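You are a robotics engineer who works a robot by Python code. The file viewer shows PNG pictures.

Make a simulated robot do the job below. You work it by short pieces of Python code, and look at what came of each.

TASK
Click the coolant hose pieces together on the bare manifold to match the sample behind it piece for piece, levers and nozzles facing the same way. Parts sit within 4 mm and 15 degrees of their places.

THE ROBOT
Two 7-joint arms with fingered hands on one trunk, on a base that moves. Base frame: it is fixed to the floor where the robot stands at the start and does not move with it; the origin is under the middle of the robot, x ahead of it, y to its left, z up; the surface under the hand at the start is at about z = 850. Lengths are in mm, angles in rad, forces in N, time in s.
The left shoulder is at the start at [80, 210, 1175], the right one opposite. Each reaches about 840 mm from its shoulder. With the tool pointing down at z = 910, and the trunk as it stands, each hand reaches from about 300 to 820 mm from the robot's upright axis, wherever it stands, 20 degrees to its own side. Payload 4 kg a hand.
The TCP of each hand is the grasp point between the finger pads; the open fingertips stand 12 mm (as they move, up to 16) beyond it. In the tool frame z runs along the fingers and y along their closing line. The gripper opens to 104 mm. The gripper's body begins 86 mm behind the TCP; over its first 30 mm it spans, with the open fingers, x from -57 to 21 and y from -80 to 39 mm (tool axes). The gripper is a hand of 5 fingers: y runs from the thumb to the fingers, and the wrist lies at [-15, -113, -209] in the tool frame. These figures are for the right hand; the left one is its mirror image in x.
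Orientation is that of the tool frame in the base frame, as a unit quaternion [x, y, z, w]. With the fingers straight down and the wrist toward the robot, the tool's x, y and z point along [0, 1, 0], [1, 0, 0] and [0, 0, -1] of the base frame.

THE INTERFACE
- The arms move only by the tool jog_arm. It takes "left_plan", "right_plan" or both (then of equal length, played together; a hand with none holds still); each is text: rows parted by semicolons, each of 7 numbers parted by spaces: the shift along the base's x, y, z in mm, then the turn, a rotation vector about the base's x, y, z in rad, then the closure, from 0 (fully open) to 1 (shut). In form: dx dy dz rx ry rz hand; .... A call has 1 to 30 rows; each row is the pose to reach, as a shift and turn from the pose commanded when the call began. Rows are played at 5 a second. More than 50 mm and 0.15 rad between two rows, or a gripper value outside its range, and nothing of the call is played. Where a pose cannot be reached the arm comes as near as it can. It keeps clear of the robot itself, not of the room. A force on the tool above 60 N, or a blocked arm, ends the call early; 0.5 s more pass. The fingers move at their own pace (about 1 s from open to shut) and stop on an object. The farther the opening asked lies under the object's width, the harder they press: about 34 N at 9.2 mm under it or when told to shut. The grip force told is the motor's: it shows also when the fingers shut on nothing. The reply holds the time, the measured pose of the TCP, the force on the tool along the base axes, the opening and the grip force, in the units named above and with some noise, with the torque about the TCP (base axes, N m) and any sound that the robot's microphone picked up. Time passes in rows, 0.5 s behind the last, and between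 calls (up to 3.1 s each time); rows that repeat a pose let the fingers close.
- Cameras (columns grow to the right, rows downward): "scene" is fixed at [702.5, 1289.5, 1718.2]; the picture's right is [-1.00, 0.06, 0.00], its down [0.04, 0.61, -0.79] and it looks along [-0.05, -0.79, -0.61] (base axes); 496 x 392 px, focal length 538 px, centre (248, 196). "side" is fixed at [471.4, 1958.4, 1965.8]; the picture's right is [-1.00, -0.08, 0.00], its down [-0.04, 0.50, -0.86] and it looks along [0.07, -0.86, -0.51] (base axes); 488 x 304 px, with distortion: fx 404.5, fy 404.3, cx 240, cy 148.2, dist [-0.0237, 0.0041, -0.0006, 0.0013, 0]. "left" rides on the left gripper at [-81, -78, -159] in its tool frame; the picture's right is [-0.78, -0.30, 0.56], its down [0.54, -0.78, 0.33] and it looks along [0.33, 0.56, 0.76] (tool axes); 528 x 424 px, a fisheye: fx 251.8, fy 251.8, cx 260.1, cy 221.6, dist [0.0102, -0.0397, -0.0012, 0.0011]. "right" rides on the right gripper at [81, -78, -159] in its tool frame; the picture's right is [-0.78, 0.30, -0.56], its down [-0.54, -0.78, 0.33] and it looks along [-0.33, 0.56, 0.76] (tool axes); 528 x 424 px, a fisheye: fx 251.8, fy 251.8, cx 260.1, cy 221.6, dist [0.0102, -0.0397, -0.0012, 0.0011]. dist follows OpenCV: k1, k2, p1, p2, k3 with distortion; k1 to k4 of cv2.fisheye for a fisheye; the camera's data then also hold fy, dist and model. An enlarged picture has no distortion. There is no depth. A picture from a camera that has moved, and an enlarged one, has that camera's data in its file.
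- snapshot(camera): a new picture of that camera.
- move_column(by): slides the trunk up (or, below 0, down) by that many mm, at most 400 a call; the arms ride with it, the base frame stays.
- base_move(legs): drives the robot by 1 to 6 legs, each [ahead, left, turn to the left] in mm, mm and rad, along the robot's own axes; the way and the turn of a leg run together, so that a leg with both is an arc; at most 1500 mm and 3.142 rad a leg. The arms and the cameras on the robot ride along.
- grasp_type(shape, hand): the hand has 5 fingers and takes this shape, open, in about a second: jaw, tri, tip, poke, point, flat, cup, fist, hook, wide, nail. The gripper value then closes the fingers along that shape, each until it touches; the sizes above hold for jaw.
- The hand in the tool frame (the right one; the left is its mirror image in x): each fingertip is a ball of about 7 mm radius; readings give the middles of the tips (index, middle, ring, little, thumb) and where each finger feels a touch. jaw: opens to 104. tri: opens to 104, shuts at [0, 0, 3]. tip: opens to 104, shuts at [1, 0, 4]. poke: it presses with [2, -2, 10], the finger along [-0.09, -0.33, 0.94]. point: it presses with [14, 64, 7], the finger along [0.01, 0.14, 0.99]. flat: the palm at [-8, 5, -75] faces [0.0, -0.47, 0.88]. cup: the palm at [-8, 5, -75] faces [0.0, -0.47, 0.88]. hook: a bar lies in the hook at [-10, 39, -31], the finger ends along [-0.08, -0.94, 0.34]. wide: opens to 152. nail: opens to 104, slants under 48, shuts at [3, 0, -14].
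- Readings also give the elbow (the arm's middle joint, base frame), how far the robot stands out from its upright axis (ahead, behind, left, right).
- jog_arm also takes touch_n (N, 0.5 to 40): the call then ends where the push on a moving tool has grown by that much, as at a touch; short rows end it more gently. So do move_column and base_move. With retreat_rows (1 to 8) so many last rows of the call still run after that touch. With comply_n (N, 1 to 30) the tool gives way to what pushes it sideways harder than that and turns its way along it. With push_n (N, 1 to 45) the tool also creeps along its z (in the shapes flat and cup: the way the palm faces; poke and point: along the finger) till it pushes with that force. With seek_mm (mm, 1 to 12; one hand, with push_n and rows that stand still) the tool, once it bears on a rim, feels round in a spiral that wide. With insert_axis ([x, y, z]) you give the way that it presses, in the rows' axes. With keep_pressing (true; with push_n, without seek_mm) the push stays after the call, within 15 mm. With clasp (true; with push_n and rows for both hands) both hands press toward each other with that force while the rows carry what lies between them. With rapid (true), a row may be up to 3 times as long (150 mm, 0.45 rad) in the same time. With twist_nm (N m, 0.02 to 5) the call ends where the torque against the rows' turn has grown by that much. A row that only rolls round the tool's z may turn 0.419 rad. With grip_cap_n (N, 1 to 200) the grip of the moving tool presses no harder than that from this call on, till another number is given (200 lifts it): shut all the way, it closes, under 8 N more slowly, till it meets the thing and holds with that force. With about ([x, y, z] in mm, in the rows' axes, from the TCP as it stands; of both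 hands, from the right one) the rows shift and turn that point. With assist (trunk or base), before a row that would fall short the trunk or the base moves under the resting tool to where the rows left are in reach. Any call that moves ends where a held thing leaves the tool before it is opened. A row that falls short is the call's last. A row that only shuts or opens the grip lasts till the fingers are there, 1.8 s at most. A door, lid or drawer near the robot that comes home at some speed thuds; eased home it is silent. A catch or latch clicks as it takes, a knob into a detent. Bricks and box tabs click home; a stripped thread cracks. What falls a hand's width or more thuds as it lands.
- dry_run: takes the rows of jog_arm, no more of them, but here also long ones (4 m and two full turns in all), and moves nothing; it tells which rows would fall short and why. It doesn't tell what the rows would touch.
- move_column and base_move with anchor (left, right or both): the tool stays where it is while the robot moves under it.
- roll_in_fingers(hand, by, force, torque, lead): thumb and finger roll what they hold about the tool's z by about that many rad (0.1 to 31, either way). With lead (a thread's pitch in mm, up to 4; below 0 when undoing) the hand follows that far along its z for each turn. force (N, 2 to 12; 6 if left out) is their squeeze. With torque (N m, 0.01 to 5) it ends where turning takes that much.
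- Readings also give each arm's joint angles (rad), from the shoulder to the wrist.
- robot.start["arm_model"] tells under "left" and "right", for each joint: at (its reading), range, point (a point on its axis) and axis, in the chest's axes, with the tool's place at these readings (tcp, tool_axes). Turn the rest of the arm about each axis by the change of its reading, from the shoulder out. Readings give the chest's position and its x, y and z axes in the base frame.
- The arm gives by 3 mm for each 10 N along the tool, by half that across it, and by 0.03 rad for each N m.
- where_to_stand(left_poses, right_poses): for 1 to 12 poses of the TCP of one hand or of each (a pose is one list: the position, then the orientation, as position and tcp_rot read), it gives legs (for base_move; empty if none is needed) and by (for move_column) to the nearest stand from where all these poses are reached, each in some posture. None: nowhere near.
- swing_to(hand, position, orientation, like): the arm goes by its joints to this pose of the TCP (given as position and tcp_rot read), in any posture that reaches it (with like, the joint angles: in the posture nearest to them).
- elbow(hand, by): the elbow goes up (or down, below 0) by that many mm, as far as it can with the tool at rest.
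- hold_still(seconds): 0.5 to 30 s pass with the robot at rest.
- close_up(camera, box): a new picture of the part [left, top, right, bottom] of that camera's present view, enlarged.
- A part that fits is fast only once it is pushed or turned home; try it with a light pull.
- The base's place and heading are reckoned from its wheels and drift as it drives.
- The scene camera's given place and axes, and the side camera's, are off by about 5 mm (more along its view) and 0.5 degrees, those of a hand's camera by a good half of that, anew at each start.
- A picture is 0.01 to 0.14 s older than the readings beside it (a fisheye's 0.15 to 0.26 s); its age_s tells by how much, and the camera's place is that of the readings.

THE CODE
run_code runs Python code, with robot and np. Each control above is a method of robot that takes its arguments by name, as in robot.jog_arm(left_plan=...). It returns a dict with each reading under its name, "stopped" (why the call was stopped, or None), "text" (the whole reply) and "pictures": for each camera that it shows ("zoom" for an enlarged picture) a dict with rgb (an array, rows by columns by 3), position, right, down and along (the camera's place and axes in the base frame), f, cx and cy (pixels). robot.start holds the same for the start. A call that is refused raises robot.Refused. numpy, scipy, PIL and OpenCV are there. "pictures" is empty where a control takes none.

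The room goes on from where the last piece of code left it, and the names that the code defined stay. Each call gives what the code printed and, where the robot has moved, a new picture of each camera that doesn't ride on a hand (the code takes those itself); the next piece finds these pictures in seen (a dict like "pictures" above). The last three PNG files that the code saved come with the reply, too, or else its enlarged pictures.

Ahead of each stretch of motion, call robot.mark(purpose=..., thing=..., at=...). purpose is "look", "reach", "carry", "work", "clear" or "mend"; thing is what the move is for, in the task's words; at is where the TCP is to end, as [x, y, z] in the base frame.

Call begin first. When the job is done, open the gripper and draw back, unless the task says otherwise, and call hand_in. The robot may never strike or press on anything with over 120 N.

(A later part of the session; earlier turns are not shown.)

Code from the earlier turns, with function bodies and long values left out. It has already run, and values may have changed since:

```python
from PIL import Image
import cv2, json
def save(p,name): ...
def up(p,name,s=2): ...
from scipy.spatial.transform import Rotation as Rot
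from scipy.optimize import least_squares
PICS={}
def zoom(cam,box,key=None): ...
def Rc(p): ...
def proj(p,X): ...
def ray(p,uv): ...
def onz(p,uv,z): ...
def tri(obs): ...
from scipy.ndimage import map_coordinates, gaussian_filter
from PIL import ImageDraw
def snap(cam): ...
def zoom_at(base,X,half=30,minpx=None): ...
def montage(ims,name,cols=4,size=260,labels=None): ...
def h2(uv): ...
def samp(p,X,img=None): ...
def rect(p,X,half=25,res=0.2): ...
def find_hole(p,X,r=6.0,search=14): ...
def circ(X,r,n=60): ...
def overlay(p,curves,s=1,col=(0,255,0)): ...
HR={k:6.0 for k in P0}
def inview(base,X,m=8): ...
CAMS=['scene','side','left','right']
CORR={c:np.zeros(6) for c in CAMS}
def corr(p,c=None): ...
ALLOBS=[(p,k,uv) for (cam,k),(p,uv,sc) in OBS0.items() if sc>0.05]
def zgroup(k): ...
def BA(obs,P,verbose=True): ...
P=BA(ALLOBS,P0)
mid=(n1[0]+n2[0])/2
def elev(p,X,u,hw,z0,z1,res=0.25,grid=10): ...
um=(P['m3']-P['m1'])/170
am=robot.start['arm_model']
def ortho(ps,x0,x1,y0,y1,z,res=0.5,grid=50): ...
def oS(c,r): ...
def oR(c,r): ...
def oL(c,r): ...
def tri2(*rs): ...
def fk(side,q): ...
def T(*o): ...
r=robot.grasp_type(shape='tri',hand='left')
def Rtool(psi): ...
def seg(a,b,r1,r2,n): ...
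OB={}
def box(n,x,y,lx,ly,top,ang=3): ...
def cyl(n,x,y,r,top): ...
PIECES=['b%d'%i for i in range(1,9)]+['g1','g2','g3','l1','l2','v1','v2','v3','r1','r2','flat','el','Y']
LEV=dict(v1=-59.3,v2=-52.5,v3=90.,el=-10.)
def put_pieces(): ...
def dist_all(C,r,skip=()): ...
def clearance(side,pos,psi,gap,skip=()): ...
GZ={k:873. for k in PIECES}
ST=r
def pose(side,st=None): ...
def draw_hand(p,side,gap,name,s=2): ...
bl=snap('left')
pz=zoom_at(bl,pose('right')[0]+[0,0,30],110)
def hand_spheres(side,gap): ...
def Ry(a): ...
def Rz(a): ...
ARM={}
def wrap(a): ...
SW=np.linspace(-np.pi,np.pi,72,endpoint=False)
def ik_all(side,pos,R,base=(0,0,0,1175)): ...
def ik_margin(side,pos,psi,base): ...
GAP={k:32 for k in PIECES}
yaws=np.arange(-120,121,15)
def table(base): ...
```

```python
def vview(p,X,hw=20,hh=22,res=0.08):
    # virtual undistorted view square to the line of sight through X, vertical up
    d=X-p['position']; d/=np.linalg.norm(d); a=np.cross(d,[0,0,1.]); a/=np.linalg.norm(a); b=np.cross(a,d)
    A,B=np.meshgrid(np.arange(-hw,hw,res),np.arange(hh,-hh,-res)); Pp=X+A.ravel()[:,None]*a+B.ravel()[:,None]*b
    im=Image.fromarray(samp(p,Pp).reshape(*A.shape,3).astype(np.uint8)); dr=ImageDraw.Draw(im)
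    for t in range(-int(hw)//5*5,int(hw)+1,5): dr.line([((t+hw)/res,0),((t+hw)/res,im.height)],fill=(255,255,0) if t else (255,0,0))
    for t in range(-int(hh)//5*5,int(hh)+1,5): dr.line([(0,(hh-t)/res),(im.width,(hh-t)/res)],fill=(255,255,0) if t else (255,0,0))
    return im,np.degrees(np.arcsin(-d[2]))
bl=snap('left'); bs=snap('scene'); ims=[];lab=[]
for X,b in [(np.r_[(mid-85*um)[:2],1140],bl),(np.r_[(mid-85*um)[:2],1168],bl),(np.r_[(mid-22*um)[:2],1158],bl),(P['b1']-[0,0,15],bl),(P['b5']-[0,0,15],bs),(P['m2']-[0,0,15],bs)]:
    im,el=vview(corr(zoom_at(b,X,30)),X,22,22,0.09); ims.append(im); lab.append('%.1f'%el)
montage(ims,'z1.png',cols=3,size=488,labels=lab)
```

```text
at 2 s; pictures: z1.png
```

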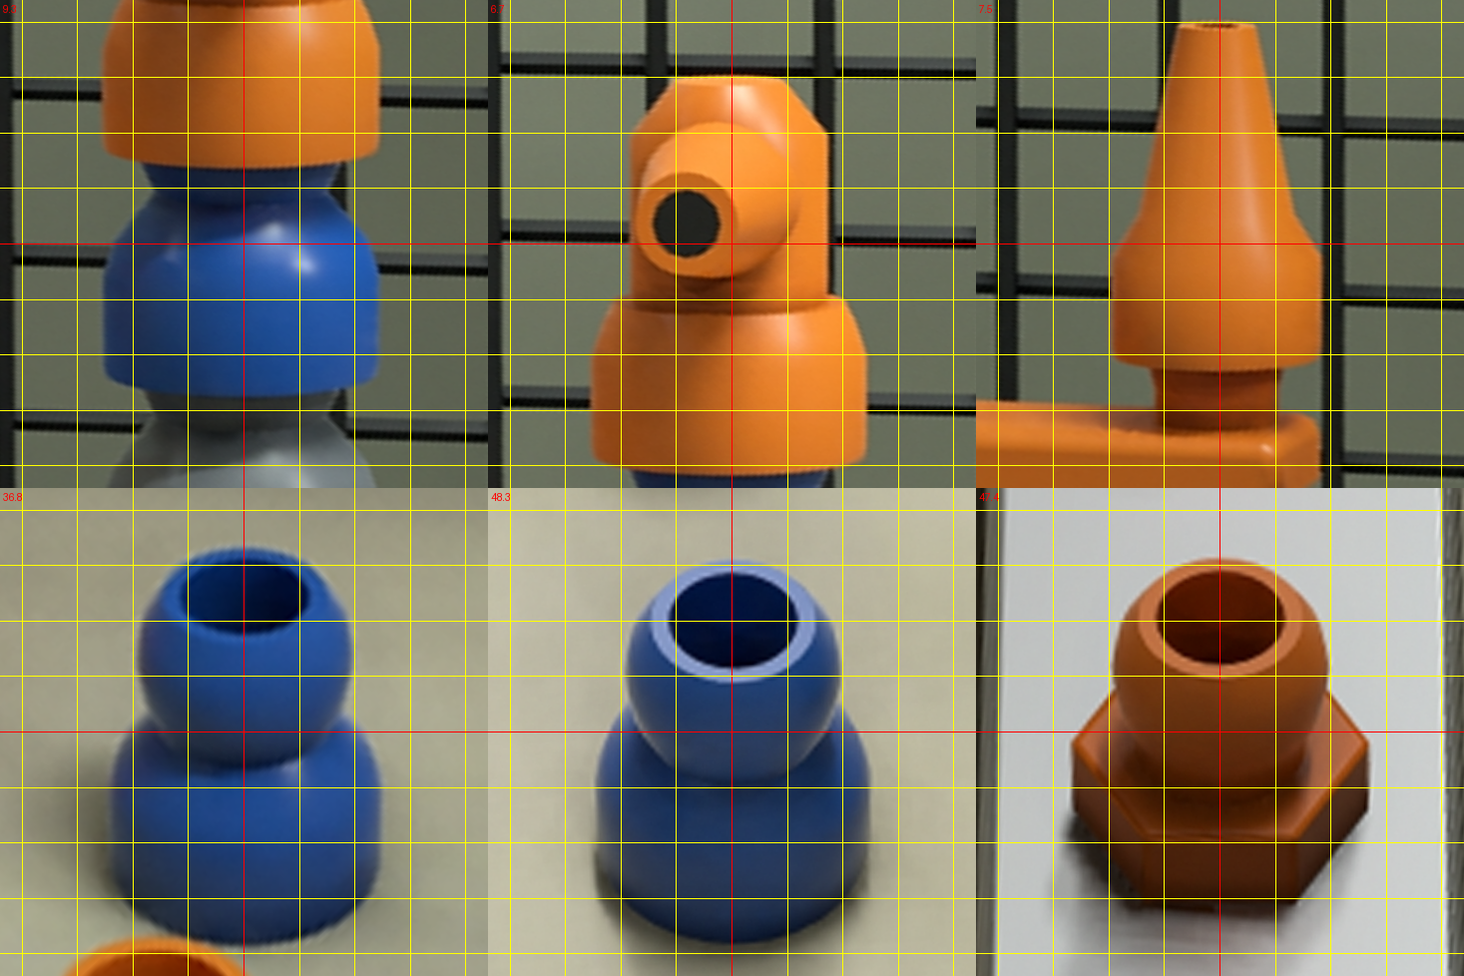

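```python
def ballprof(H,R=9.6,cut=6.1,z0=-5.6): return [(np.sqrt(R*R-z*z),H-cut+z) for z in np.linspace(z0,cut,14)]
SOCK=[(11.9,0),(12.35,1.2),(12.45,4),(12.4,8),(11.9,11),(11.0,13.2)]
PROF=dict(s=SOCK+[(9.6,15.2),(8.2,16.8),(7.7,17.8)]+ballprof(29.9),
 l=SOCK+[(9.6,15.2),(8.0,16.8),(7.9,25),(7.9,35),(7.9,43.5)]+ballprof(55.5),
 v=SOCK+[(10,14.5),(7.7,15),(7.7,37)]+ballprof(49.3),
 m=[(7.7,0)]+ballprof(13.0),
 r=[(9.0,0),(9.4,1),(9.45,4),(9.4,8.5),(8.6,10.5),(7.0,13),(5.2,21.5),(3.4,30)],
 e=SOCK+[(10.3,14.7),(8.9,14.8),(8.9,22),(8.9,29),(5,34)],
 k=SOCK+[(10.3,14.7)])
PH=dict(s=29.9,l=55.5,v=49.3,m=13.0,r=30,e=34,k=14.7); PHOLE=dict(s=5.75,l=5.75,v=5.75,m=5.75,r=1.8)
def kind(k): return {'b':'s','g':'s','l':'l','v':'v','m':'m','r':'r','e':'e'}.get(k[0],'k')
def frame(tilt): return Rot.from_rotvec([-tilt[1],tilt[0],0]).as_matrix()   # tilt = lean of the axis toward +x, +y
def outline_pts(p,kd,B,tilt,zmin=-1,zmax=99):
    pr=np.array(PROF[kd]); s=np.r_[0,np.cumsum(np.hypot(*np.diff(pr,axis=0).T))]; t=np.unique(np.r_[np.arange(0,s[-1],0.5),s])
    r=np.interp(t,s,pr[:,0]); z=np.interp(t,s,pr[:,1]); ph=np.linspace(0,2*np.pi,180,endpoint=False)
    L=np.stack([r[:,None]*np.cos(ph),r[:,None]*np.sin(ph),z[:,None]+0*ph],2); Rf=frame(tilt)
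    uv=proj(p,L.reshape(-1,3)@Rf.T+B).reshape(len(t),len(ph),2)
    # envelope: per direction from the local axis
    lo=uv.reshape(-1,2).min(0)-6; sc=500/(uv.reshape(-1,2).max(0)+6-lo).max(); M=np.zeros((520,520),np.uint8)
    q=np.round((uv-lo)*sc*16).astype(np.int32)
    for i in range(len(t)-1): cv2.fillConvexPoly(M,cv2.convexHull(q[i:i+2].reshape(-1,2)),255,shift=4)
    cs=max(cv2.findContours(M,cv2.RETR_EXTERNAL,cv2.CHAIN_APPROX_NONE)[0],key=len)[:,0,:].astype(float)
    from scipy.ndimage import gaussian_filter1d as g1
    cs=g1(cs,5,axis=0,mode='wrap'); tg=np.roll(cs,-1,0)-np.roll(cs,1,0); n=np.stack([tg[:,1],-tg[:,0]],1); n/=np.linalg.norm(n,axis=1)[:,None]+1e-9
    if ((cs-cs.mean(0))*n).sum()<0: n=-n
    cs=cs[::10]/sc+lo; n=n[::10]; U=uv.reshape(-1,2); LL=L.reshape(-1,3); out=[];nn=[]
    from scipy.spatial import cKDTree
    tr=cKDTree(U)
    for c,m in zip(cs,n):
        idx=np.array(tr.query_ball_point(c,7/sc),int)
        if len(idx)==0: continue
        j=idx[(U[idx]@m).argmax()]
        if zmin<=LL[j,2]<=zmax: out.append(LL[j]); nn.append(m)
    typ=[0]*len(out)
    if kd in PHOLE and zmax>=PH[kd]:
        a=np.linspace(0,2*np.pi,40,endpoint=False); Lh=np.stack([PHOLE[kd]*np.cos(a),PHOLE[kd]*np.sin(a),0*a+PH[kd]],1); u=proj(p,Lh@Rf.T+B); tg=np.roll(u,-1,0)-np.roll(u,1,0); m=np.stack([tg[:,1],-tg[:,0]],1); m/=np.linalg.norm(m,axis=1)[:,None]
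        if ((u-u.mean(0))*m).sum()<0: m=-m
        out+=list(Lh); nn+=list(m); typ+=[1]*40
    return np.array(out),np.array(nn),np.array(typ)
def colscore(c,col):
    s=c.sum(-1)+30
    if col=='b': return (c[...,2]-c[...,0])/s
    if col=='o': return (c[...,0]-c[...,2])/s-0.6*(c[...,1]-c[...,2])/s
    return None
def edges(p,X,n,typ,col,w_mm):
    uv=proj(p,X); D=(X-p['position'])@p['along']; ppm=p['f']/D.mean(); ts=np.arange(-w_mm-.6,w_mm+.61,0.06)
    Q=uv[:,None,:]+n[:,None,:]*ts[None,:,None]*ppm; im=p['rgb'].astype(float)
    C=np.stack([map_coordinates(im[...,c],[Q[...,1],Q[...,0]],order=1,mode='nearest') for c in range(3)],-1)
    from scipy.ndimage import gaussian_filter1d as g1
    sg=max(1.0,0.8/ppm/0.06); Lg=np.log(C.sum(-1)+25); gl=g1(Lg,sg,axis=1,order=1)
    if col in 'bo':
        cs=colscore(C,col); gc=-g1(cs,sg,axis=1,order=1); gm=np.linalg.norm(g1(C,sg,axis=1,order=1),axis=2)/(C.sum(-1)+60)
        gate=np.clip(g1(gc,4,axis=1)/0.004,0,1); G=gm*gate
    else: G=np.abs(gl)
    G=np.where(typ[:,None]==1,gl,G); G[:,abs(ts)>w_mm]=0; j=G.argmax(1); i=np.arange(len(j)); st=G[i,j]
    H,W=im.shape[:2]; ok=(st>0.002)&(abs(ts[j])<w_mm-.07)&(uv[:,0]>3)&(uv[:,0]<W-4)&(uv[:,1]>3)&(uv[:,1]<H-4)
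    if col in 'bo': ok&=(typ==1)|(cs[i,np.maximum(j-10,0)]>0.1)
    return uv+n*ts[j][:,None]*ppm,ok,ppm
def fit_piece(ps,kd,col,B,tilt=(0,0),free_tilt=True,zmin=-1,zmax=99,ws=(2.5,1.2,0.6,0.5),prior=3.0,show=None,pz=None):
    x=np.r_[B,tilt].astype(float); x0=x.copy()
    for w in ws:
        data=[]
        for p in ps:
            L,n,typ=outline_pts(p,kd,x[:3],x[3:],zmin,zmax); e,ok,ppm=edges(p,L@frame(x[3:]).T+x[:3],n,typ,col,w); data.append((p,L,n,e,ok,ppm))
        def res(y,raw=False):
            rr=[((proj(p,L[ok]@frame(y[3:]).T+y[:3])-e[ok])*n[ok]).sum(1)/ppm for p,L,n,e,ok,ppm in data]
            if raw: return rr
            return np.r_[np.concatenate(rr),(y[:3]-x0[:3])*0.3/np.array([prior,prior,pz or prior]),(y[3:]-x0[3:])*(1.0 if free_tilt else 300)]
        x=least_squares(res,x,loss='cauchy',f_scale=max(0.12,w/5),x_scale=[1,1,1,.03,.03]).x
    q=[(int((abs(a)<0.25).sum()),len(d[1])) for a,d in zip(res(x,True),data)]
    if show is not None:
        for p,L,n,e,ok,ppm in data:
            uv=proj(p,L@frame(x[3:]).T+x[:3]); c=(uv.min(0)+uv.max(0))/2; h=max(uv.max(0)-uv.min(0))/2*1.7; s=330/(2*h)
            im=Image.fromarray(p['rgb']).transform((330,330),Image.EXTENT,(c[0]-h+.5,c[1]-h+.5,c[0]+h+.5,c[1]+h+.5),Image.BICUBIC); d=ImageDraw.Draw(im)
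            for (u,v),o in zip((uv-c+h)*s,ok): d.rectangle([u-.6,v-.6,u+.6,v+.6],fill=(0,255,0) if o else (255,0,255))
            show.append(im)
    return x[:3],x[3:],q
def colour(k): return {'b':'b','l':'b','g':'g'}.get(k[0],'o')
bl=snap('left'); br=snap('right'); bs=snap('scene'); sh=[]
import time; t0=time.time()
for k,b in [('b3',bl),('g1',bl),('l1',br),('v3',br),('r2',br),('el',bl)]:
    kd=kind(k); B=P[k]-[0,0,PH[kd]]; ps=[corr(zoom_at(c,B+[0,0,PH[kd]/2],PH[kd]/2+14)) for c in (b,bs)]
    B2,tl,q=fit_piece(ps,kd,colour(k),B,show=sh); print(k,B,B2,np.degrees(tl),q)
montage(sh,'z1.png',cols=4,size=330); print(time.time()-t0)
```

```text
b3 [676.13 401.72 850.89] [676.15 402.12 850.65] [ 0.04 -1.06] [(103, 164), (123, 164)]
g1 [664.59 358.29 850.89] [664.27 358.32 850.72] [ 0.92 -0.05] [(146, 163), (118, 164)]
l1 [ 637.14 -127.14  850.87] [ 636.72 -126.29  851.01] [ 0.35 -0.77] [(94, 157), (60, 157)]
v3 [540.09 -61.69 850.99] [540.1  -61.36 850.86] [-0.03 -0.37] [(108, 163), (98, 158)]
r2 [614.56  -4.58 850.9 ] [614.65  -4.72 850.81] [-0.16  0.07] [(139, 165), (72, 156)]
el [849.6 521.9 850.5] [849.9  521.65 850.59] [ 0.12 -0.73] [(78, 119), (102, 122)]
10.974670886993408
at 2 s; pictures: z1.png
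```

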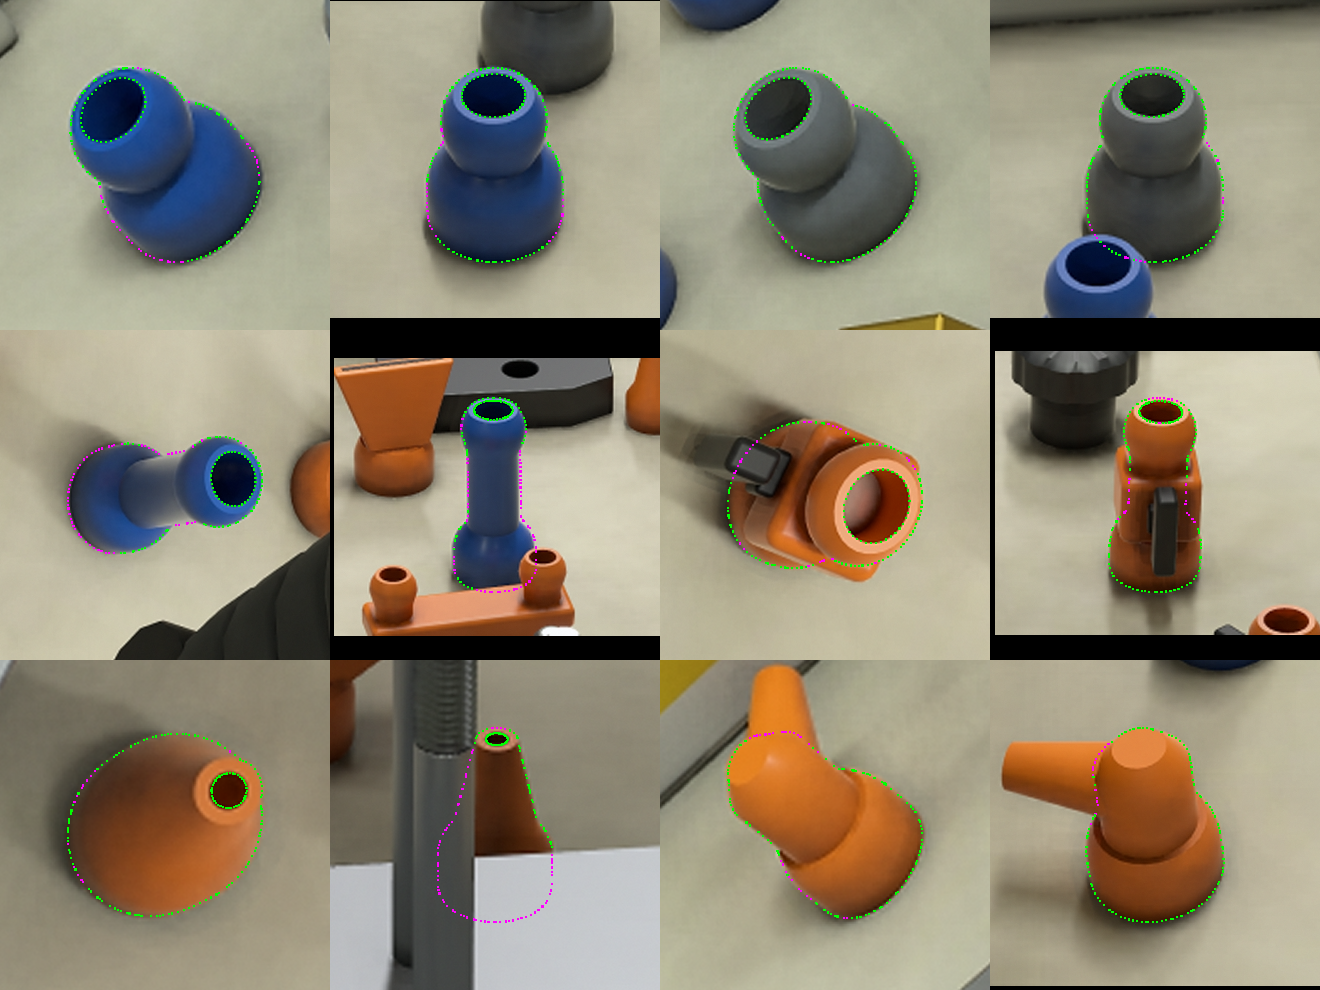

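```python
import inspect
def edges(p,X,n,typ,col,w_mm):
    uv=proj(p,X); D=(X-p['position'])@p['along']; ppm=p['f']/D.mean(); ts=np.arange(-w_mm-.9,w_mm+.91,0.06)
    Q=uv[:,None,:]+n[:,None,:]*ts[None,:,None]*ppm; im=p['rgb'].astype(float)
    C=np.stack([map_coordinates(im[...,c],[Q[...,1],Q[...,0]],order=1,mode='nearest') for c in range(3)],-1)
    from scipy.ndimage import gaussian_filter1d as g1
    sg=max(1.2,0.8/ppm/0.06); S=C.sum(-1); Sm=g1(S,8,axis=1)+40; gl=g1(S,sg,axis=1,order=1)/Sm
    if col in 'bo':
        cs=colscore(C,col); gc=-g1(cs,8,axis=1,order=1); gm=np.linalg.norm(g1(C,sg,axis=1,order=1),axis=2)/Sm
        G=gm*np.clip(gc/0.002,0,1)
    else: G=np.abs(gl)
    G=np.where(typ[:,None]==1,gl,G); G[:,abs(ts)>w_mm]=0; j=G.argmax(1); i=np.arange(len(j)); st=G[i,j]
    H,W=im.shape[:2]; ok=(st>0.003)&(abs(ts[j])<w_mm-.07)&(uv[:,0]>3)&(uv[:,0]<W-4)&(uv[:,1]>3)&(uv[:,1]<H-4)
    if col in 'bo': ok&=(typ==1)|(cs[i,np.maximum(j-14,0)]>(0.02 if col=='b' else .15))
    return uv+n*ts[j][:,None]*ppm,ok,ppm
PROF['l']=SOCK+[(9.6,15.2),(7.8,16.8),(7.6,25),(7.6,35),(7.6,43.5)]+ballprof(55.5)
TEST=[]
for k,b in [('b1',bl),('b2',bl),('b3',bl),('b4',bl),('b5',bl),('b6',bl),('g1',bl),('b7',br),('l1',br)]:
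    kd=kind(k); B=P[k]-[0,0,PH[kd]]; TEST.append((k,kd,B,[corr(zoom_at(c,B+[0,0,PH[kd]/2],PH[kd]/2+12)) for c in (b,bs)]))
def profres():
  for ci in (0,1):
    zz=[];rr=[]
    for k,kd,B,ps in TEST[:-1]:
        p=ps[ci]; L,n,typ=outline_pts(p,kd,B,(0,0)); e,ok,ppm=edges(p,L+B,n,typ,colour(k),1.0); r_=((e-proj(p,L+B))*n).sum(1)/ppm
        zz+=list(np.where(typ==1,40,L[:,2])[ok]); rr+=list(r_[ok])
    zz=np.array(zz);rr=np.array(rr); bins=[-1,.3,2,6,9,12,14,18,21,24,27,31,50]
    print([ (a,round(float(np.median(rr[(zz>a)&(zz<=b)])),2)) for a,b in zip(bins,bins[1:]) if ((zz>a)&(zz<=b)).sum()>3])
profres()
for k,kd,B,ps in TEST:
    B2,tl,q=fit_piece(ps,kd,colour(k),B); print(k,B2-B,np.degrees(tl),q)
```

```text
[(-1, 0.26), (0.3, 0.2), (2, -0.22), (6, -0.16), (9, -0.22), (12, -0.4), (18, 0.08), (21, -0.04), (24, -0.1), (27, -0.16), (31, -0.04)]
[(-1, 0.32), (0.3, 0.14), (2, -0.1), (6, -0.04), (9, -0.16), (12, -0.34), (18, 0.08), (21, 0.02), (24, -0.1), (27, -0.1), (31, -0.04)]
b1 [-0.05  0.44 -0.19] [ 0.3  -1.07] [(109, 161), (157, 164)]
b2 [-0.2   0.13 -0.15] [ 0.53 -0.44] [(142, 160), (147, 164)]
b3 [-0.23  0.14 -0.11] [ 0.47 -0.38] [(135, 164), (140, 164)]
b4 [-0.13  0.03 -0.16] [ 0.29 -0.17] [(138, 162), (155, 164)]
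b5 [-0.1   0.09 -0.16] [ 0.16 -0.24] [(126, 160), (155, 163)]
b6 [-0.16  0.01 -0.18] [ 0.4  -0.11] [(127, 170), (141, 164)]
g1 [-0.19  0.1  -0.13] [ 0.47 -0.19] [(145, 163), (144, 164)]
b7 [-0.28  0.27 -0.15] [ 0.62 -0.56] [(132, 163), (102, 166)]
l1 [-0.13  0.42 -0.01] [ 0.14 -0.41] [(133, 157), (118, 156)]
at 2 s; pictures: 198_zoom.png, 199_zoom.png, 200_zoom.png
```

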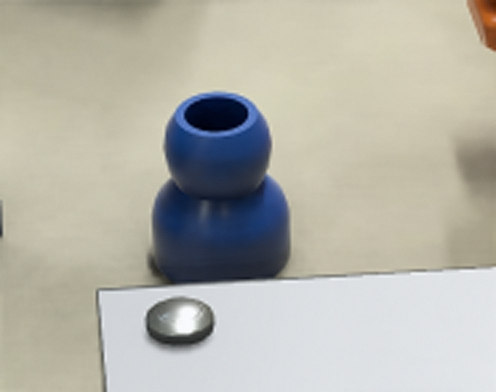

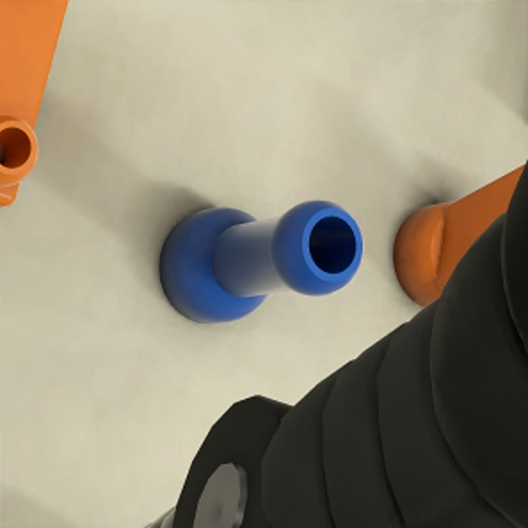

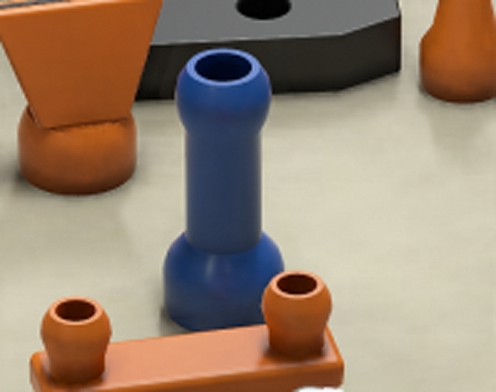

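```python
SOCK=[(12.0,0),(12.3,1.2),(12.35,4),(12.3,8.2),(11.7,11.2),(10.65,13.4)]
PROF.update(s=SOCK+[(9.3,15.3),(8.1,16.9),(7.7,18)]+ballprof(30.2,9.55),l=SOCK+[(9.3,15.3),(7.8,16.9),(7.6,25),(7.6,35),(7.6,43.8)]+ballprof(55.8,9.55),v=SOCK+[(10,14.5),(7.7,15),(7.7,37)]+ballprof(49.6,9.55),m=[(7.7,0)]+ballprof(13,9.55),e=SOCK+[(10.1,14.8),(8.9,14.9),(8.9,22),(8.9,29),(5,34)],k=SOCK+[(10.1,14.8)])
PH.update(s=30.2,l=55.8,v=49.6)
CL=dict(left=0.,right=0.); LOG=[]
def psi_of(side,st=None):
    R=pose(side,st)[1]; return np.arctan2(R[1,1],R[0,1])
def cgap(g): return float(np.clip(1-g/103,0,1))
def path(side,wps,blend=40,vmax=44,wmax=0.135,acc=16,n=None):
    """wps: (pos, psi deg or None, closure or None); returns rows of x y z psi closure"""
    t,R=pose(side); K=vmax/wmax; pts=[np.r_[t,psi_of(side)*K,CL[side]]]
    for w in wps:
        pts.append(np.r_[w[0],pts[-1][3] if w[1] is None else np.radians(w[1])*K,pts[-1][4] if w[2] is None else w[2]])
    ln=lambda d: np.maximum(np.linalg.norm(d[...,:3],axis=-1),abs(d[...,3]))
    D=[pts[0]]
    for i in range(1,len(pts)-1):
        a,b,c=pts[i-1:i+2]; bl_=wps[i-1][3] if len(wps[i-1])>3 else blend
        f1=min(bl_/max(ln(b-a),1e-6),0.5 if i>1 else 0.9); f2=min(bl_/max(ln(c-b),1e-6),0.5 if i<len(pts)-2 else 0.9); p1=b+(a-b)*f1; p2=b+(c-b)*f2
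        D+=[(1-s)**2*p1+2*s*(1-s)*b+s*s*p2 for s in np.linspace(0,1,12)]
    D=np.array(D+[pts[-1]]); S=np.r_[0,np.cumsum(ln(np.diff(D,axis=0))+1e-6)]; L=S[-1]
    def prof(n):
        v=np.minimum(np.minimum(np.arange(1,n+1)-.4,np.arange(n,0,-1)-.5)*acc,vmax); return v
    if n is None:
        n=1
        while prof(n).sum()<L: n+=1
    v=prof(n); s=np.cumsum(v)/v.sum()*L
    out=np.stack([np.interp(s,S,D[:,j]) for j in range(5)],1); out[:,3]/=K
    return out
def rows_text(side,rows,tilt=None):
    t,R=pose(side); out=[]; prev=np.zeros(3)
    for i,r_ in enumerate(rows):
        Rt=Rtool(r_[3]) if tilt is None else frame(np.array(tilt)*(i+1)/len(rows))@Rtool(r_[3])
        rv=Rot.from_matrix(Rt@R.T).as_rotvec(); a=np.linalg.norm(rv)
        if a>2 and rv@prev<0: rv=rv*(a-2*np.pi)/a
        prev=rv; out.append('%.2f %.2f %.2f %.4f %.4f %.4f %.3f'%(*(r_[:3]-t),*rv,r_[4]))
    return '; '.join(out)
HELD=dict(left=None,right=None)   # name, bottom below the TCP, radius
def check(side,rows,skip=(),gap=None):
    t,R=pose(side); rr=np.vstack([np.r_[t,psi_of(side),CL[side]],rows]); worst=(999,'',0); wp=(999,'',0)
    for i in range(len(rr)-1):
        for s in (.25,.5,.75,1):
            q=rr[i]*(1-s)+rr[i+1]*s; g=gap or max(103*(1-q[4]),17)
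            d,n=clearance(side,q[:3],q[3],g,skip)
            if d<worst[0]: worst=(round(d,1),n,i)
            if HELD[side]:
                _,h,rad=HELD[side]; dd=dist_all(np.array([q[:3]-[0,0,h-6]+rad*.7*np.array([np.cos(a),np.sin(a),0]) for a in np.arange(6)*1.047]),7,skip); n=min(dd,key=dd.get)
                if dd[n]<wp[0]: wp=(round(dd[n],1),n,i)
    return worst,wp
def brief(r,sides=('left','right')):
    print('t',r['t'],'stopped',r['stopped'],[l for l in r['text'].split('\n') if not any(l.startswith(a) for a in ('t:','left_','right_','trunk','robot x','stands','chest'))])
    for s in sides:
        R=pose(s,r)[1]; print(' ',s,r[s+'_position'],'psi %.1f'%np.degrees(psi_of(s,r)),'lean',np.degrees(-R[:2,2]).round(2),'F',r[s+'_wrist_force'],'T',r[s+'_wrist_torque'],'gap',r[s+'_finger_gap'],'grip',r[s+'_grasp_force'],'elbow',r[s+'_elbow'],'q',np.round(r[s+'_joint angles'],2))
def run(plans,tilt=None,quiet=False,**kw):
    global ST
    n=max(len(v) for v in plans.values()); args={}
    for s,v in plans.items():
        v=np.vstack([v]+[v[-1:]]*(n-len(v))); args[s+'_plan']=rows_text(s,v,(tilt or {}).get(s))
    r=robot.jog_arm(**args,**kw); ST=r; LOG.append({k:v for k,v in r.items() if k!='pictures'})
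    for s,v in plans.items(): CL[s]=float(v[-1][4])
    if not quiet: brief(r,tuple(plans))
    return r
def dry(plans):
    n=max(len(v) for v in plans.values())
    r=robot.dry_run(**{s+'_plan':rows_text(s,np.vstack([v]+[v[-1:]]*(n-len(v)))) for s,v in plans.items()}); t=[l for l in r['text'].split('\n') if 'fingertips' not in l]
    return t
hv=np.r_[P['v3'][:2]+[-1,0],935]
rows=path('right',[(hv,0,cgap(34))]); print(rows,check('right',rows),dry({'right':rows}))
robot.mark(purpose='reach',thing='first valve',at=[539,-62,894])
r=run({'right':rows}); print(r['right_fingertips'], r['pictures'].keys())
br=snap('right'); up(br,'z1.png')
```

```text
[[ 588.99  -22.65 1103.85   -0.      0.03]
 [ 582.01  -28.1  1080.26   -0.      0.12]
 [ 570.68  -36.97 1041.91   -0.      0.27]
 [ 558.7   -46.35 1001.36   -0.      0.42]
 [ 547.81  -54.87  964.49   -0.      0.56]
 [ 541.27  -59.99  942.37   -0.      0.64]
 [ 539.09  -61.69  935.      0.      0.67]] ((np.float64(25.9), 'v3', 6), (999, '', 0)) ['every row is in reach']
t 4.3 stopped None ["right joints allow a turn about the tool's z of: [0.698, -2.793]"]
  right [538.6, -61.6, 933.7] psi -0.0 lean [0.16 0.16] F [-0.2, 0.3, -0.3] T [-0.01, 0.0, 0.0] gap 33.1 grip 0.1 elbow [280.2, -262.5, 958.8] q [ 0.19  0.8  -0.79  1.69  0.2  -1.72  0.67]
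[[8.3, 23.5, 4.4], [-9.1, 24.0, 3.7], [-24.4, -8.0, -54.4], [-36.2, -7.3, -62.1], [-0.2, -25.3, 3.4]] dict_keys([])
at 4 s; pictures: scene, side, z1.png
```

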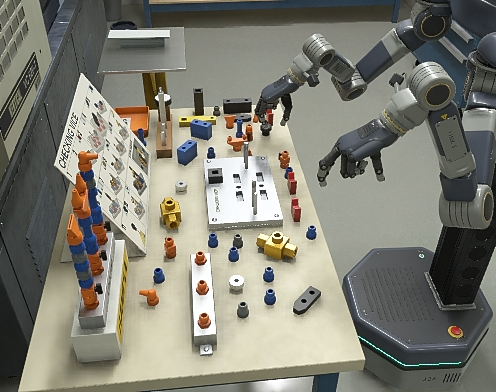

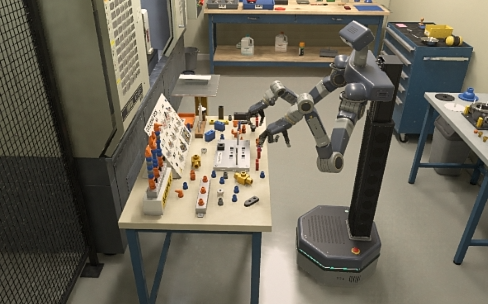

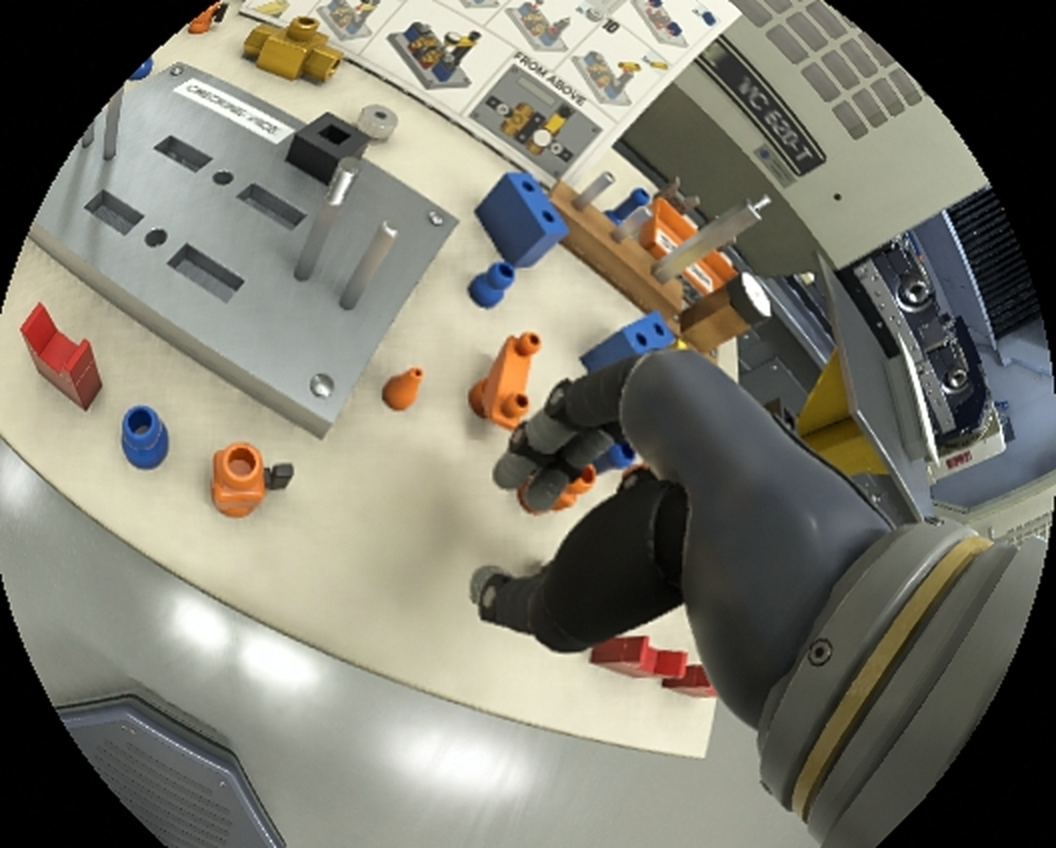

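```python
def observe(base,keys,search=5,name=None,thr=0.052):
    out=[];ims=[];lab=[]; cb=corr(base)
    for k in keys:
        X=P[k]
        if not inview(cb,X,14): continue
        p=zoom_at(base,X,24)
        if p is None: continue
        q=corr(p); Xh,sc,rr=find_hole(q,X,{6.0:5.75,4:3.75,2:1.9}[HR[k]],search=search)
        if sc>thr: out.append((p,k,proj(q,Xh)[0])); print(base['cam'],k,(Xh-X)[:2],round(sc,3),end=' | ')
        if name: ims.append(overlay(q,[circ(Xh,rr)])); lab.append(f'{k} {sc:.3f}')
    if name: montage(ims,name,cols=6,size=200,labels=lab)
    print(); return out
ALLOBS+=observe(br,['b7','b8','v2','r2','Ya','Yb','l2'])
P.update(BA(ALLOBS,P)); print(P['v3'],P['m1'])
bs=snap('scene'); pz=corr(zoom_at(bs,pose('right')[0]+[0,0,10],85)); draw_hand(pz,'right',33,'z1.png')
```

```text
right b7 [-0.89  0.47] 0.059 | right b8 [ 0.53 -0.02] 0.055 | right v2 [0.38 0.24] 0.057 | right r2 [-0.32  0.39] 0.059 | right Ya [-0.69  0.73] 0.059 | right Yb [-0.38  0.75] 0.059 | right l2 [-2.81  0.96] 0.06 | 
scene [-2.36 -3.23 -3.97] [ 0.22 -0.27  0.31] rms 0.05
side [ -1.82   0.19 -11.73] [ 0.16 -0.28  0.12] rms 0.06
left [1.36 0.19 0.35] [-0.31  0.08 -0.21] rms 0.09
right [-0.62  0.47  0.45] [-0.04 -0.14  0.2 ] rms 0.17
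sd xy [1.77 1.46] z 1.74787905276865
[540.23 -62.9  898.74] [750.83 443.3  908.77]
at 4 s; pictures: z1.png
```

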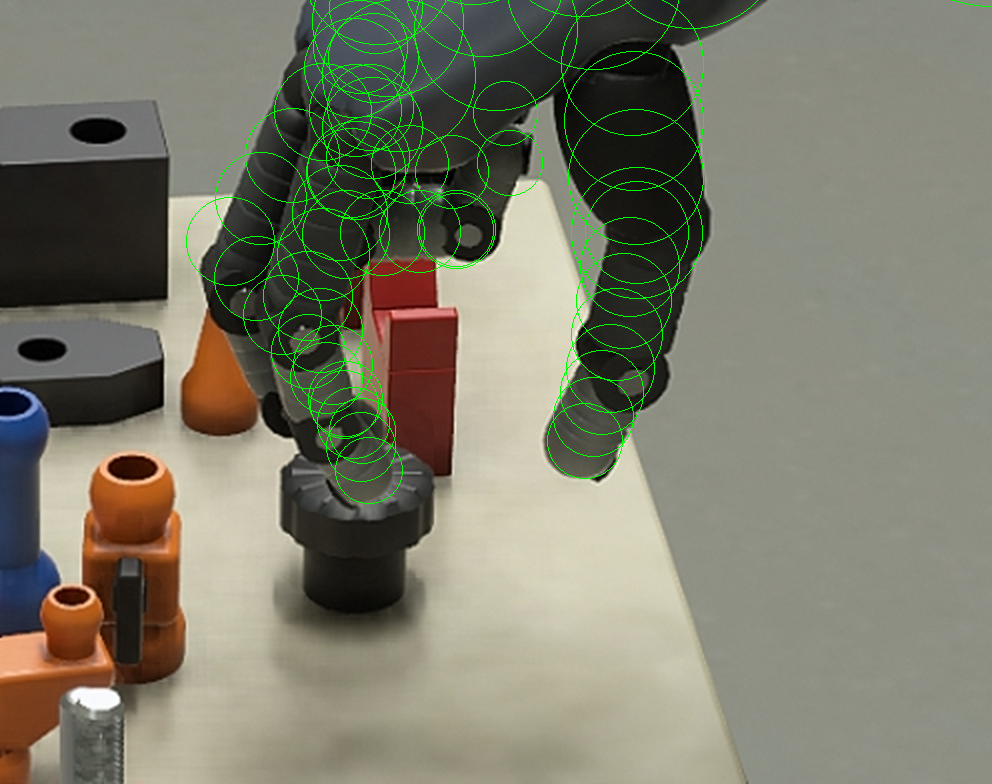

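```python
bs=snap('scene'); bd=snap('side'); br=snap('right'); bl=snap('left')
up(zoom('scene',[200,98,300,182],'s_c2'),'z1.png')
up(zoom('right',[225,170,335,280],'r_c2'),'z2.png')
_=observe(bs,[k for k in P if k in HR],search=4,name='z3.png')
```

```text
scene Ya [ 0.03 -0.05] 0.059 | scene Yb [ 0.08 -0.1 ] 0.059 | scene b1 [-0.01 -0.09] 0.06 | scene b2 [-0.02 -0.03] 0.06 | scene b3 [-0.01 -0.01] 0.06 | scene b4 [ 0.03 -0.03] 0.06 | scene b5 [-0.05  0.01] 0.06 | scene b6 [ 0.01 -0.02] 0.06 | scene b7 [0.05 0.03] 0.06 | scene b8 [-0.1   0.14] 0.06 | scene g1 [-0.01  0.07] 0.059 | scene g2 [-0.06  0.1 ] 0.059 | scene g3 [ 0.01 -0.03] 0.06 | scene l1 [ 0.04 -0.1 ] 0.06 | scene l2 [-0.04  0.05] 0.06 | scene m1 [ 0.06 -0.  ] 0.06 | scene m2 [-0.06 -0.01] 0.059 | scene m3 [-0.02 -0.01] 0.06 | scene r2 [0.01 0.08] 0.06 | scene v1 [-0.08 -0.03] 0.06 | scene v2 [-0.05  0.08] 0.06 |
at 4 s; pictures: z1.png, z2.png, z3.png
```

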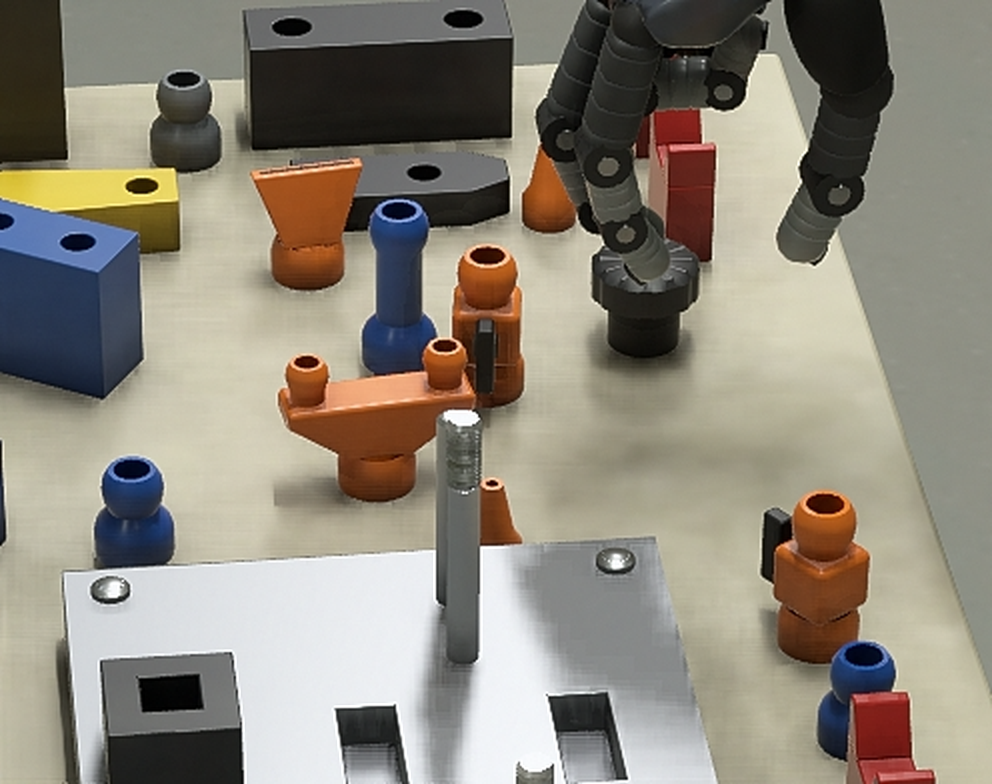

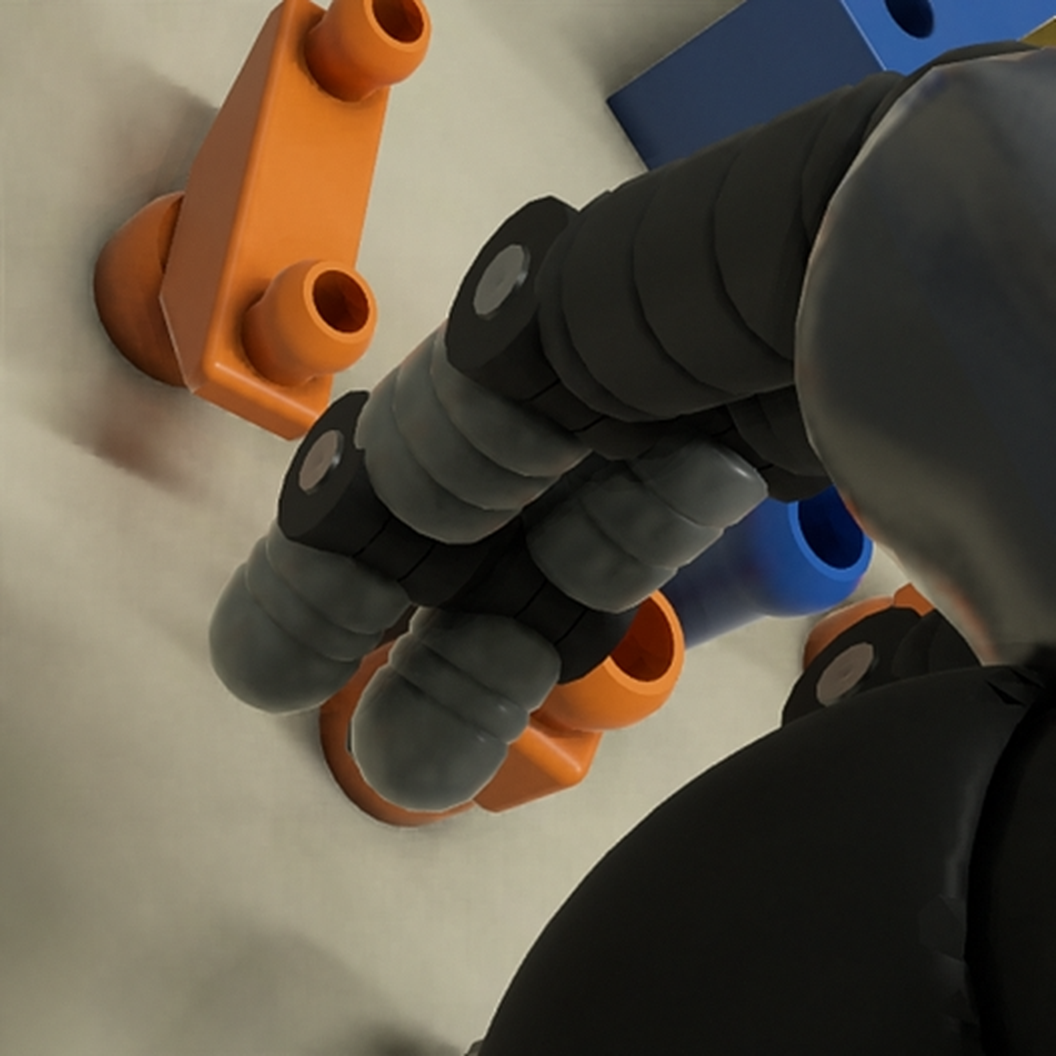

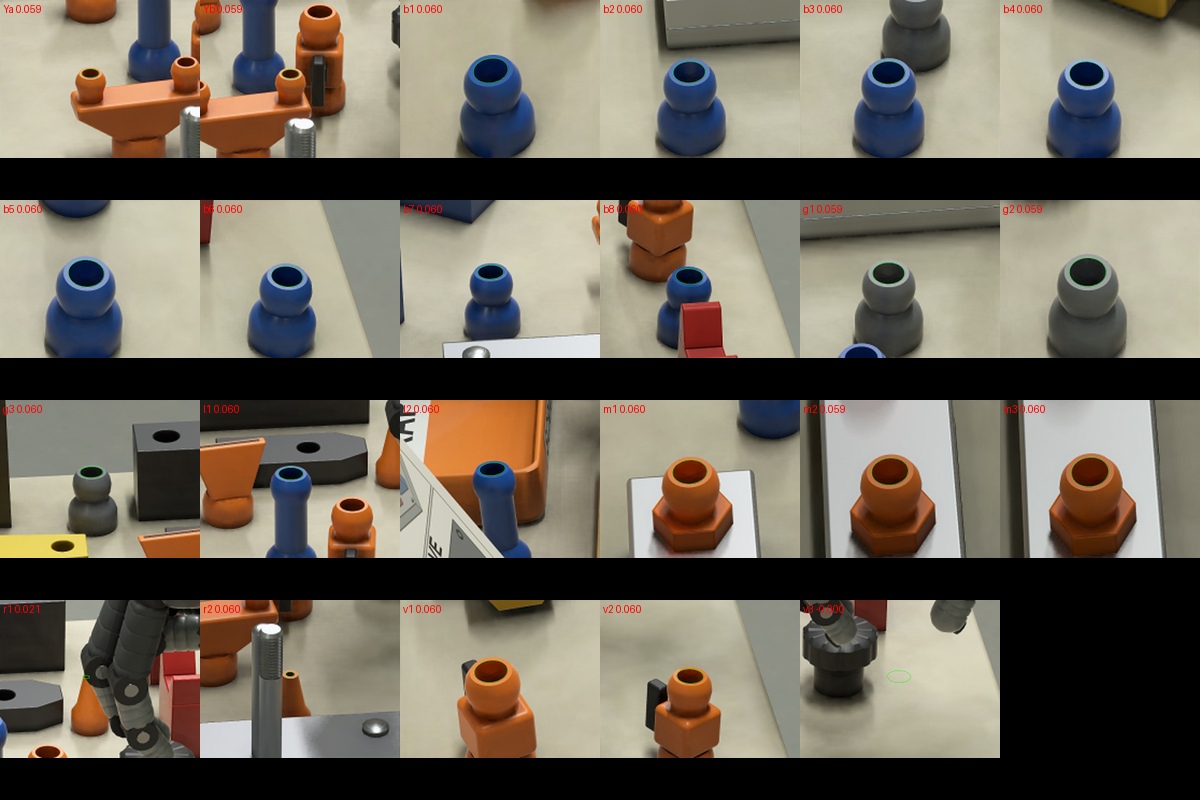

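```python
ALLOBS=[(p,'v0' if k=='v3' else k,uv) for p,k,uv in ALLOBS]; P['v0']=P['v3'].copy(); HR['v0']=6.0
EPOCH=0; EP={}
def tag(obs,view):
    for p,k,uv in obs: p.setdefault('view',view); p.setdefault('epoch',EPOCH)
    return obs
for p,k,uv in ALLOBS:
    p['epoch']=0; p['view']=p['cam']+('1' if p['cam']=='right' and p['position'][2]<1200 else '0')
def zgroup(k): return {'b':'s','g':'s'}.get(k[0],k if k[0]=='t' else k[0])
def BA(obs,P,verbose=True):
    keys=sorted({k for _,k,_ in obs}); gs=sorted({zgroup(k) for k in keys}); views=sorted({p['view'] for p,_,_ in obs if p['cam'] in('left','right')}); eps=sorted({p['epoch'] for p,_,_ in obs if p['cam'] in('left','right') and p['epoch']!=EPOCH})
    nk,ng,nv,ne=len(keys),len(gs),len(views),len(eps)
    x0=np.concatenate([CORR[c] for c in CAMS]+[np.array(P[k][:2],float) for k in keys]+[[np.mean([P[k][2] for k in keys if zgroup(k)==g]) for g in gs],np.zeros(6*nv+6*ne)])
    ci=np.array([CAMS.index(p['cam']) for p,_,_ in obs]); ki=np.array([keys.index(k) for _,k,_ in obs]); gi=np.array([gs.index(zgroup(k)) for _,k,_ in obs])
    vi=np.array([views.index(p['view']) if p['view'] in views else nv for p,_,_ in obs]); ei=np.array([eps.index(p['epoch']) if p['view'] in views and p['epoch'] in eps else ne for p,_,_ in obs])
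    RR=np.array([Rc(p) for p,_,_ in obs]); PP=np.array([p['position'] for p,_,_ in obs]); DD=np.array([Rc(p)@ray(p,uv) for p,_,uv in obs]); sig=np.array([0.08,0.12,0.08,0.08])[ci]
    o1=24+2*nk; o2=o1+ng; o3=o2+6*nv; c0=np.array([650,250,880.])
    def res(x,raw=False):
        C=x[:24].reshape(4,6); XY=x[24:o1].reshape(-1,2); Z=x[o1:o2]; V=np.vstack([x[o2:o3].reshape(-1,6),np.zeros(6)]); E=np.vstack([x[o3:].reshape(-1,6),np.zeros(6)])
        X=np.c_[XY[ki],Z[gi]]; X=X+E[ei,:3]+np.cross(E[ei,3:],X-c0)
        c=np.einsum('nij,nj->ni',RR,X-PP)-C[ci,:3]-V[vi,:3]; c=Rot.from_rotvec(C[ci,3:]+V[vi,3:]).apply(c); e=np.cross(c,DD)
        if raw: return np.linalg.norm(e,axis=1)
        pr=C/np.array([[6,6,10,.009,.009,.009]]*2+[[1.7,1.7,3,.004,.004,.004]]*2)
        return np.r_[(e/sig[:,None]).ravel(),pr.ravel(),(V[:-1]/[.25,.25,.25,.001,.001,.001]).ravel(),(E[:-1]/[15,15,.7,.001,.001,.02]).ravel(),(Z[gs.index('s')]-880.2)/1.0]
    s=least_squares(res,x0,x_scale='jac',loss='soft_l1',f_scale=2.5); x=s.x
    for i,c in enumerate(CAMS): CORR[c]=x[6*i:6*i+6].copy()
    e=res(x,True); out={k:np.r_[x[24+2*i:26+2*i],x[o1+gs.index(zgroup(k))]] for i,k in enumerate(keys)}
    for i,ep in enumerate(eps): EP[ep]=x[o3+6*i:o3+6*i+6]
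    if verbose:
        for c in CAMS: print(c,CORR[c][:3],np.degrees(CORR[c][3:]),'rms',np.sqrt(np.mean(e[ci==CAMS.index(c)]**2)).round(2))
        sd=np.sqrt(np.diag(np.linalg.pinv(s.jac.T@s.jac))); print('sd xy',sd[24:26],'z',sd[o1].round(2),'views',np.abs(x[o2:o3].reshape(-1,6)*[1,1,1,1000,1000,1000]).max(0),EP)
    return out
P['v3']=onz(corr(PICS['s_c2']),h2((487,257)),P['v0'][2]); print(P['v3'])
ALLOBS+=tag(observe(bs,['v3']),'scene0')+tag(observe(bd,['v3']),'side0')
P.update(BA(ALLOBS,P)); print(P['v3'],P['l1'],P['m1'],P['b1'])
def hand_spheres(side,gap):
    yt=gap/2+7.5; f=(58.5-yt)/34.5; S=[]
    for tip,dip,pip,m in (((8.3,yt,4),(10,yt-2+10*f,-14),(13,49-9*f,-40),(14,26,-82)),((-8.7,yt,4),(-9,yt+7+7*f,-14),(-8,64-13*f,-42),(-7,28,-85))):
        S+=seg(tip,dip,7.2,8,4)+seg(dip,pip,8,9.5,4)+seg(pip,m,9.5,10.5,5)
    ip=(0,-yt+3-13*f,-14); mc=(0,-45+8*f,-48)
    S+=seg((0,-yt-1,3.4),ip,8.2,9.5,4)+seg(ip,mc,9.5,11,5)+seg(mc,(0,-30,-88),14,15,4)
    S+=seg((-26,27,-35),(-25,3,-36),9.5,8.5,4)+seg((-26,27,-35),(-26,25,-80),9.5,10,4)+seg((-42,21,-45),(-38,3,-43),9,8,3)+seg((-42,21,-45),(-44,20,-80),9,10,4)+seg((-25,3,-36),(-25,-8,-52),8,7,2)+seg((-38,3,-43),(-36,-8,-58),8,7,2)
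    for x in (-42,-18,6): S+=seg((x,20,-90),(x,-60,-130),16,20,5)
    S+=seg((-15,-70,-152),(-15,-113,-209),42,50,3)+[np.array([86,-86,-170,24.])]
    S=np.array(S)
    if side=='left': S[:,0]*=-1
    return S
put_pieces()
def scan(k,s,gap,z,ys=range(-120,121,10),base=None):
    for y in ys:
        c=min((clearance(s,np.r_[P[k][:2],z+dz],np.radians(y),gap,skip=(k,k+'!')) for dz in (0,10,20,45)),key=lambda a:a[0])
        print('%d:%.0f(%s)%s'%(y,c[0],c[1],'' if base is None else '[%.0f]'%(100*ik_margin(s,np.r_[P[k][:2],z],np.radians(y),base))),end='  ')
    print()
scan('v3','right',32,893,base=(3,1,0,1175))
ims=[]
for b in (bs,bd):
    p=corr(zoom_at(b,P['v3']-[0,0,20],40)); im,g=rect(p,P['v3']-[0,0,15.3],35,0.2); im=Image.fromarray(im.astype(np.uint8)); d=ImageDraw.Draw(im); d.ellipse([173,173,177,177],fill=(0,255,0)); ims.append(im)
montage(ims,'z1.png',cols=2,size=350)
```

```text
[ 610.42 -108.6   898.74]
scene v3 [-0.31 -0.61] 0.06 | 
side v3 [-0.29 -0.49] 0.059 | 
scene [-0.28 -3.77 -4.36] [ 0.22 -0.19  0.35] rms 0.03
side [  1.05  -0.39 -11.9 ] [ 0.15 -0.2   0.16] rms 0.04
left [ 1.05  0.14 -0.22] [-0.28  0.09 -0.13] rms 0.06
right [-0.02 -0.85 -0.68] [ 0.03 -0.13  0.34] rms 0.04
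sd xy [1.58 1.43] z 0.87 views [0.15 0.32 0.35 0.28 0.43 0.63] {}
[ 610.6  -108.97  899.66] [ 638.11 -128.42  905.72] [750.41 443.61 909.67] [842.87 459.82 880.06]
-120:-0(v3_)[-24]  -110:-3(v3_)[-1]  -100:-4(v3_)[17]  -90:-4(v3_)[35]  -80:-5(l1)[54]  -70:-8(l1)[74]  -60:-8(l1)[81]  -50:-8(l1)[88]  -40:-8(l1)[91]  -30:-8(l1)[91]  -20:-8(l1)[92]  -10:-8(l1)[93]  0:-8(l1)[93]  10:-4(l1)[89]  20:-0(l1)[93]  30:4(v3_)[96]  40:1(v3_)[95]  50:-2(v3_)[94]  60:-3(v3_)[90]  70:-3(v3_)[86]  80:-3(v3_)[67]  90:-2(v3_)[47]  100:-3(v3_)[28]  110:-3(v3_)[10]  120:-7(l1)[-15]
at 4 s; pictures: z1.png
```

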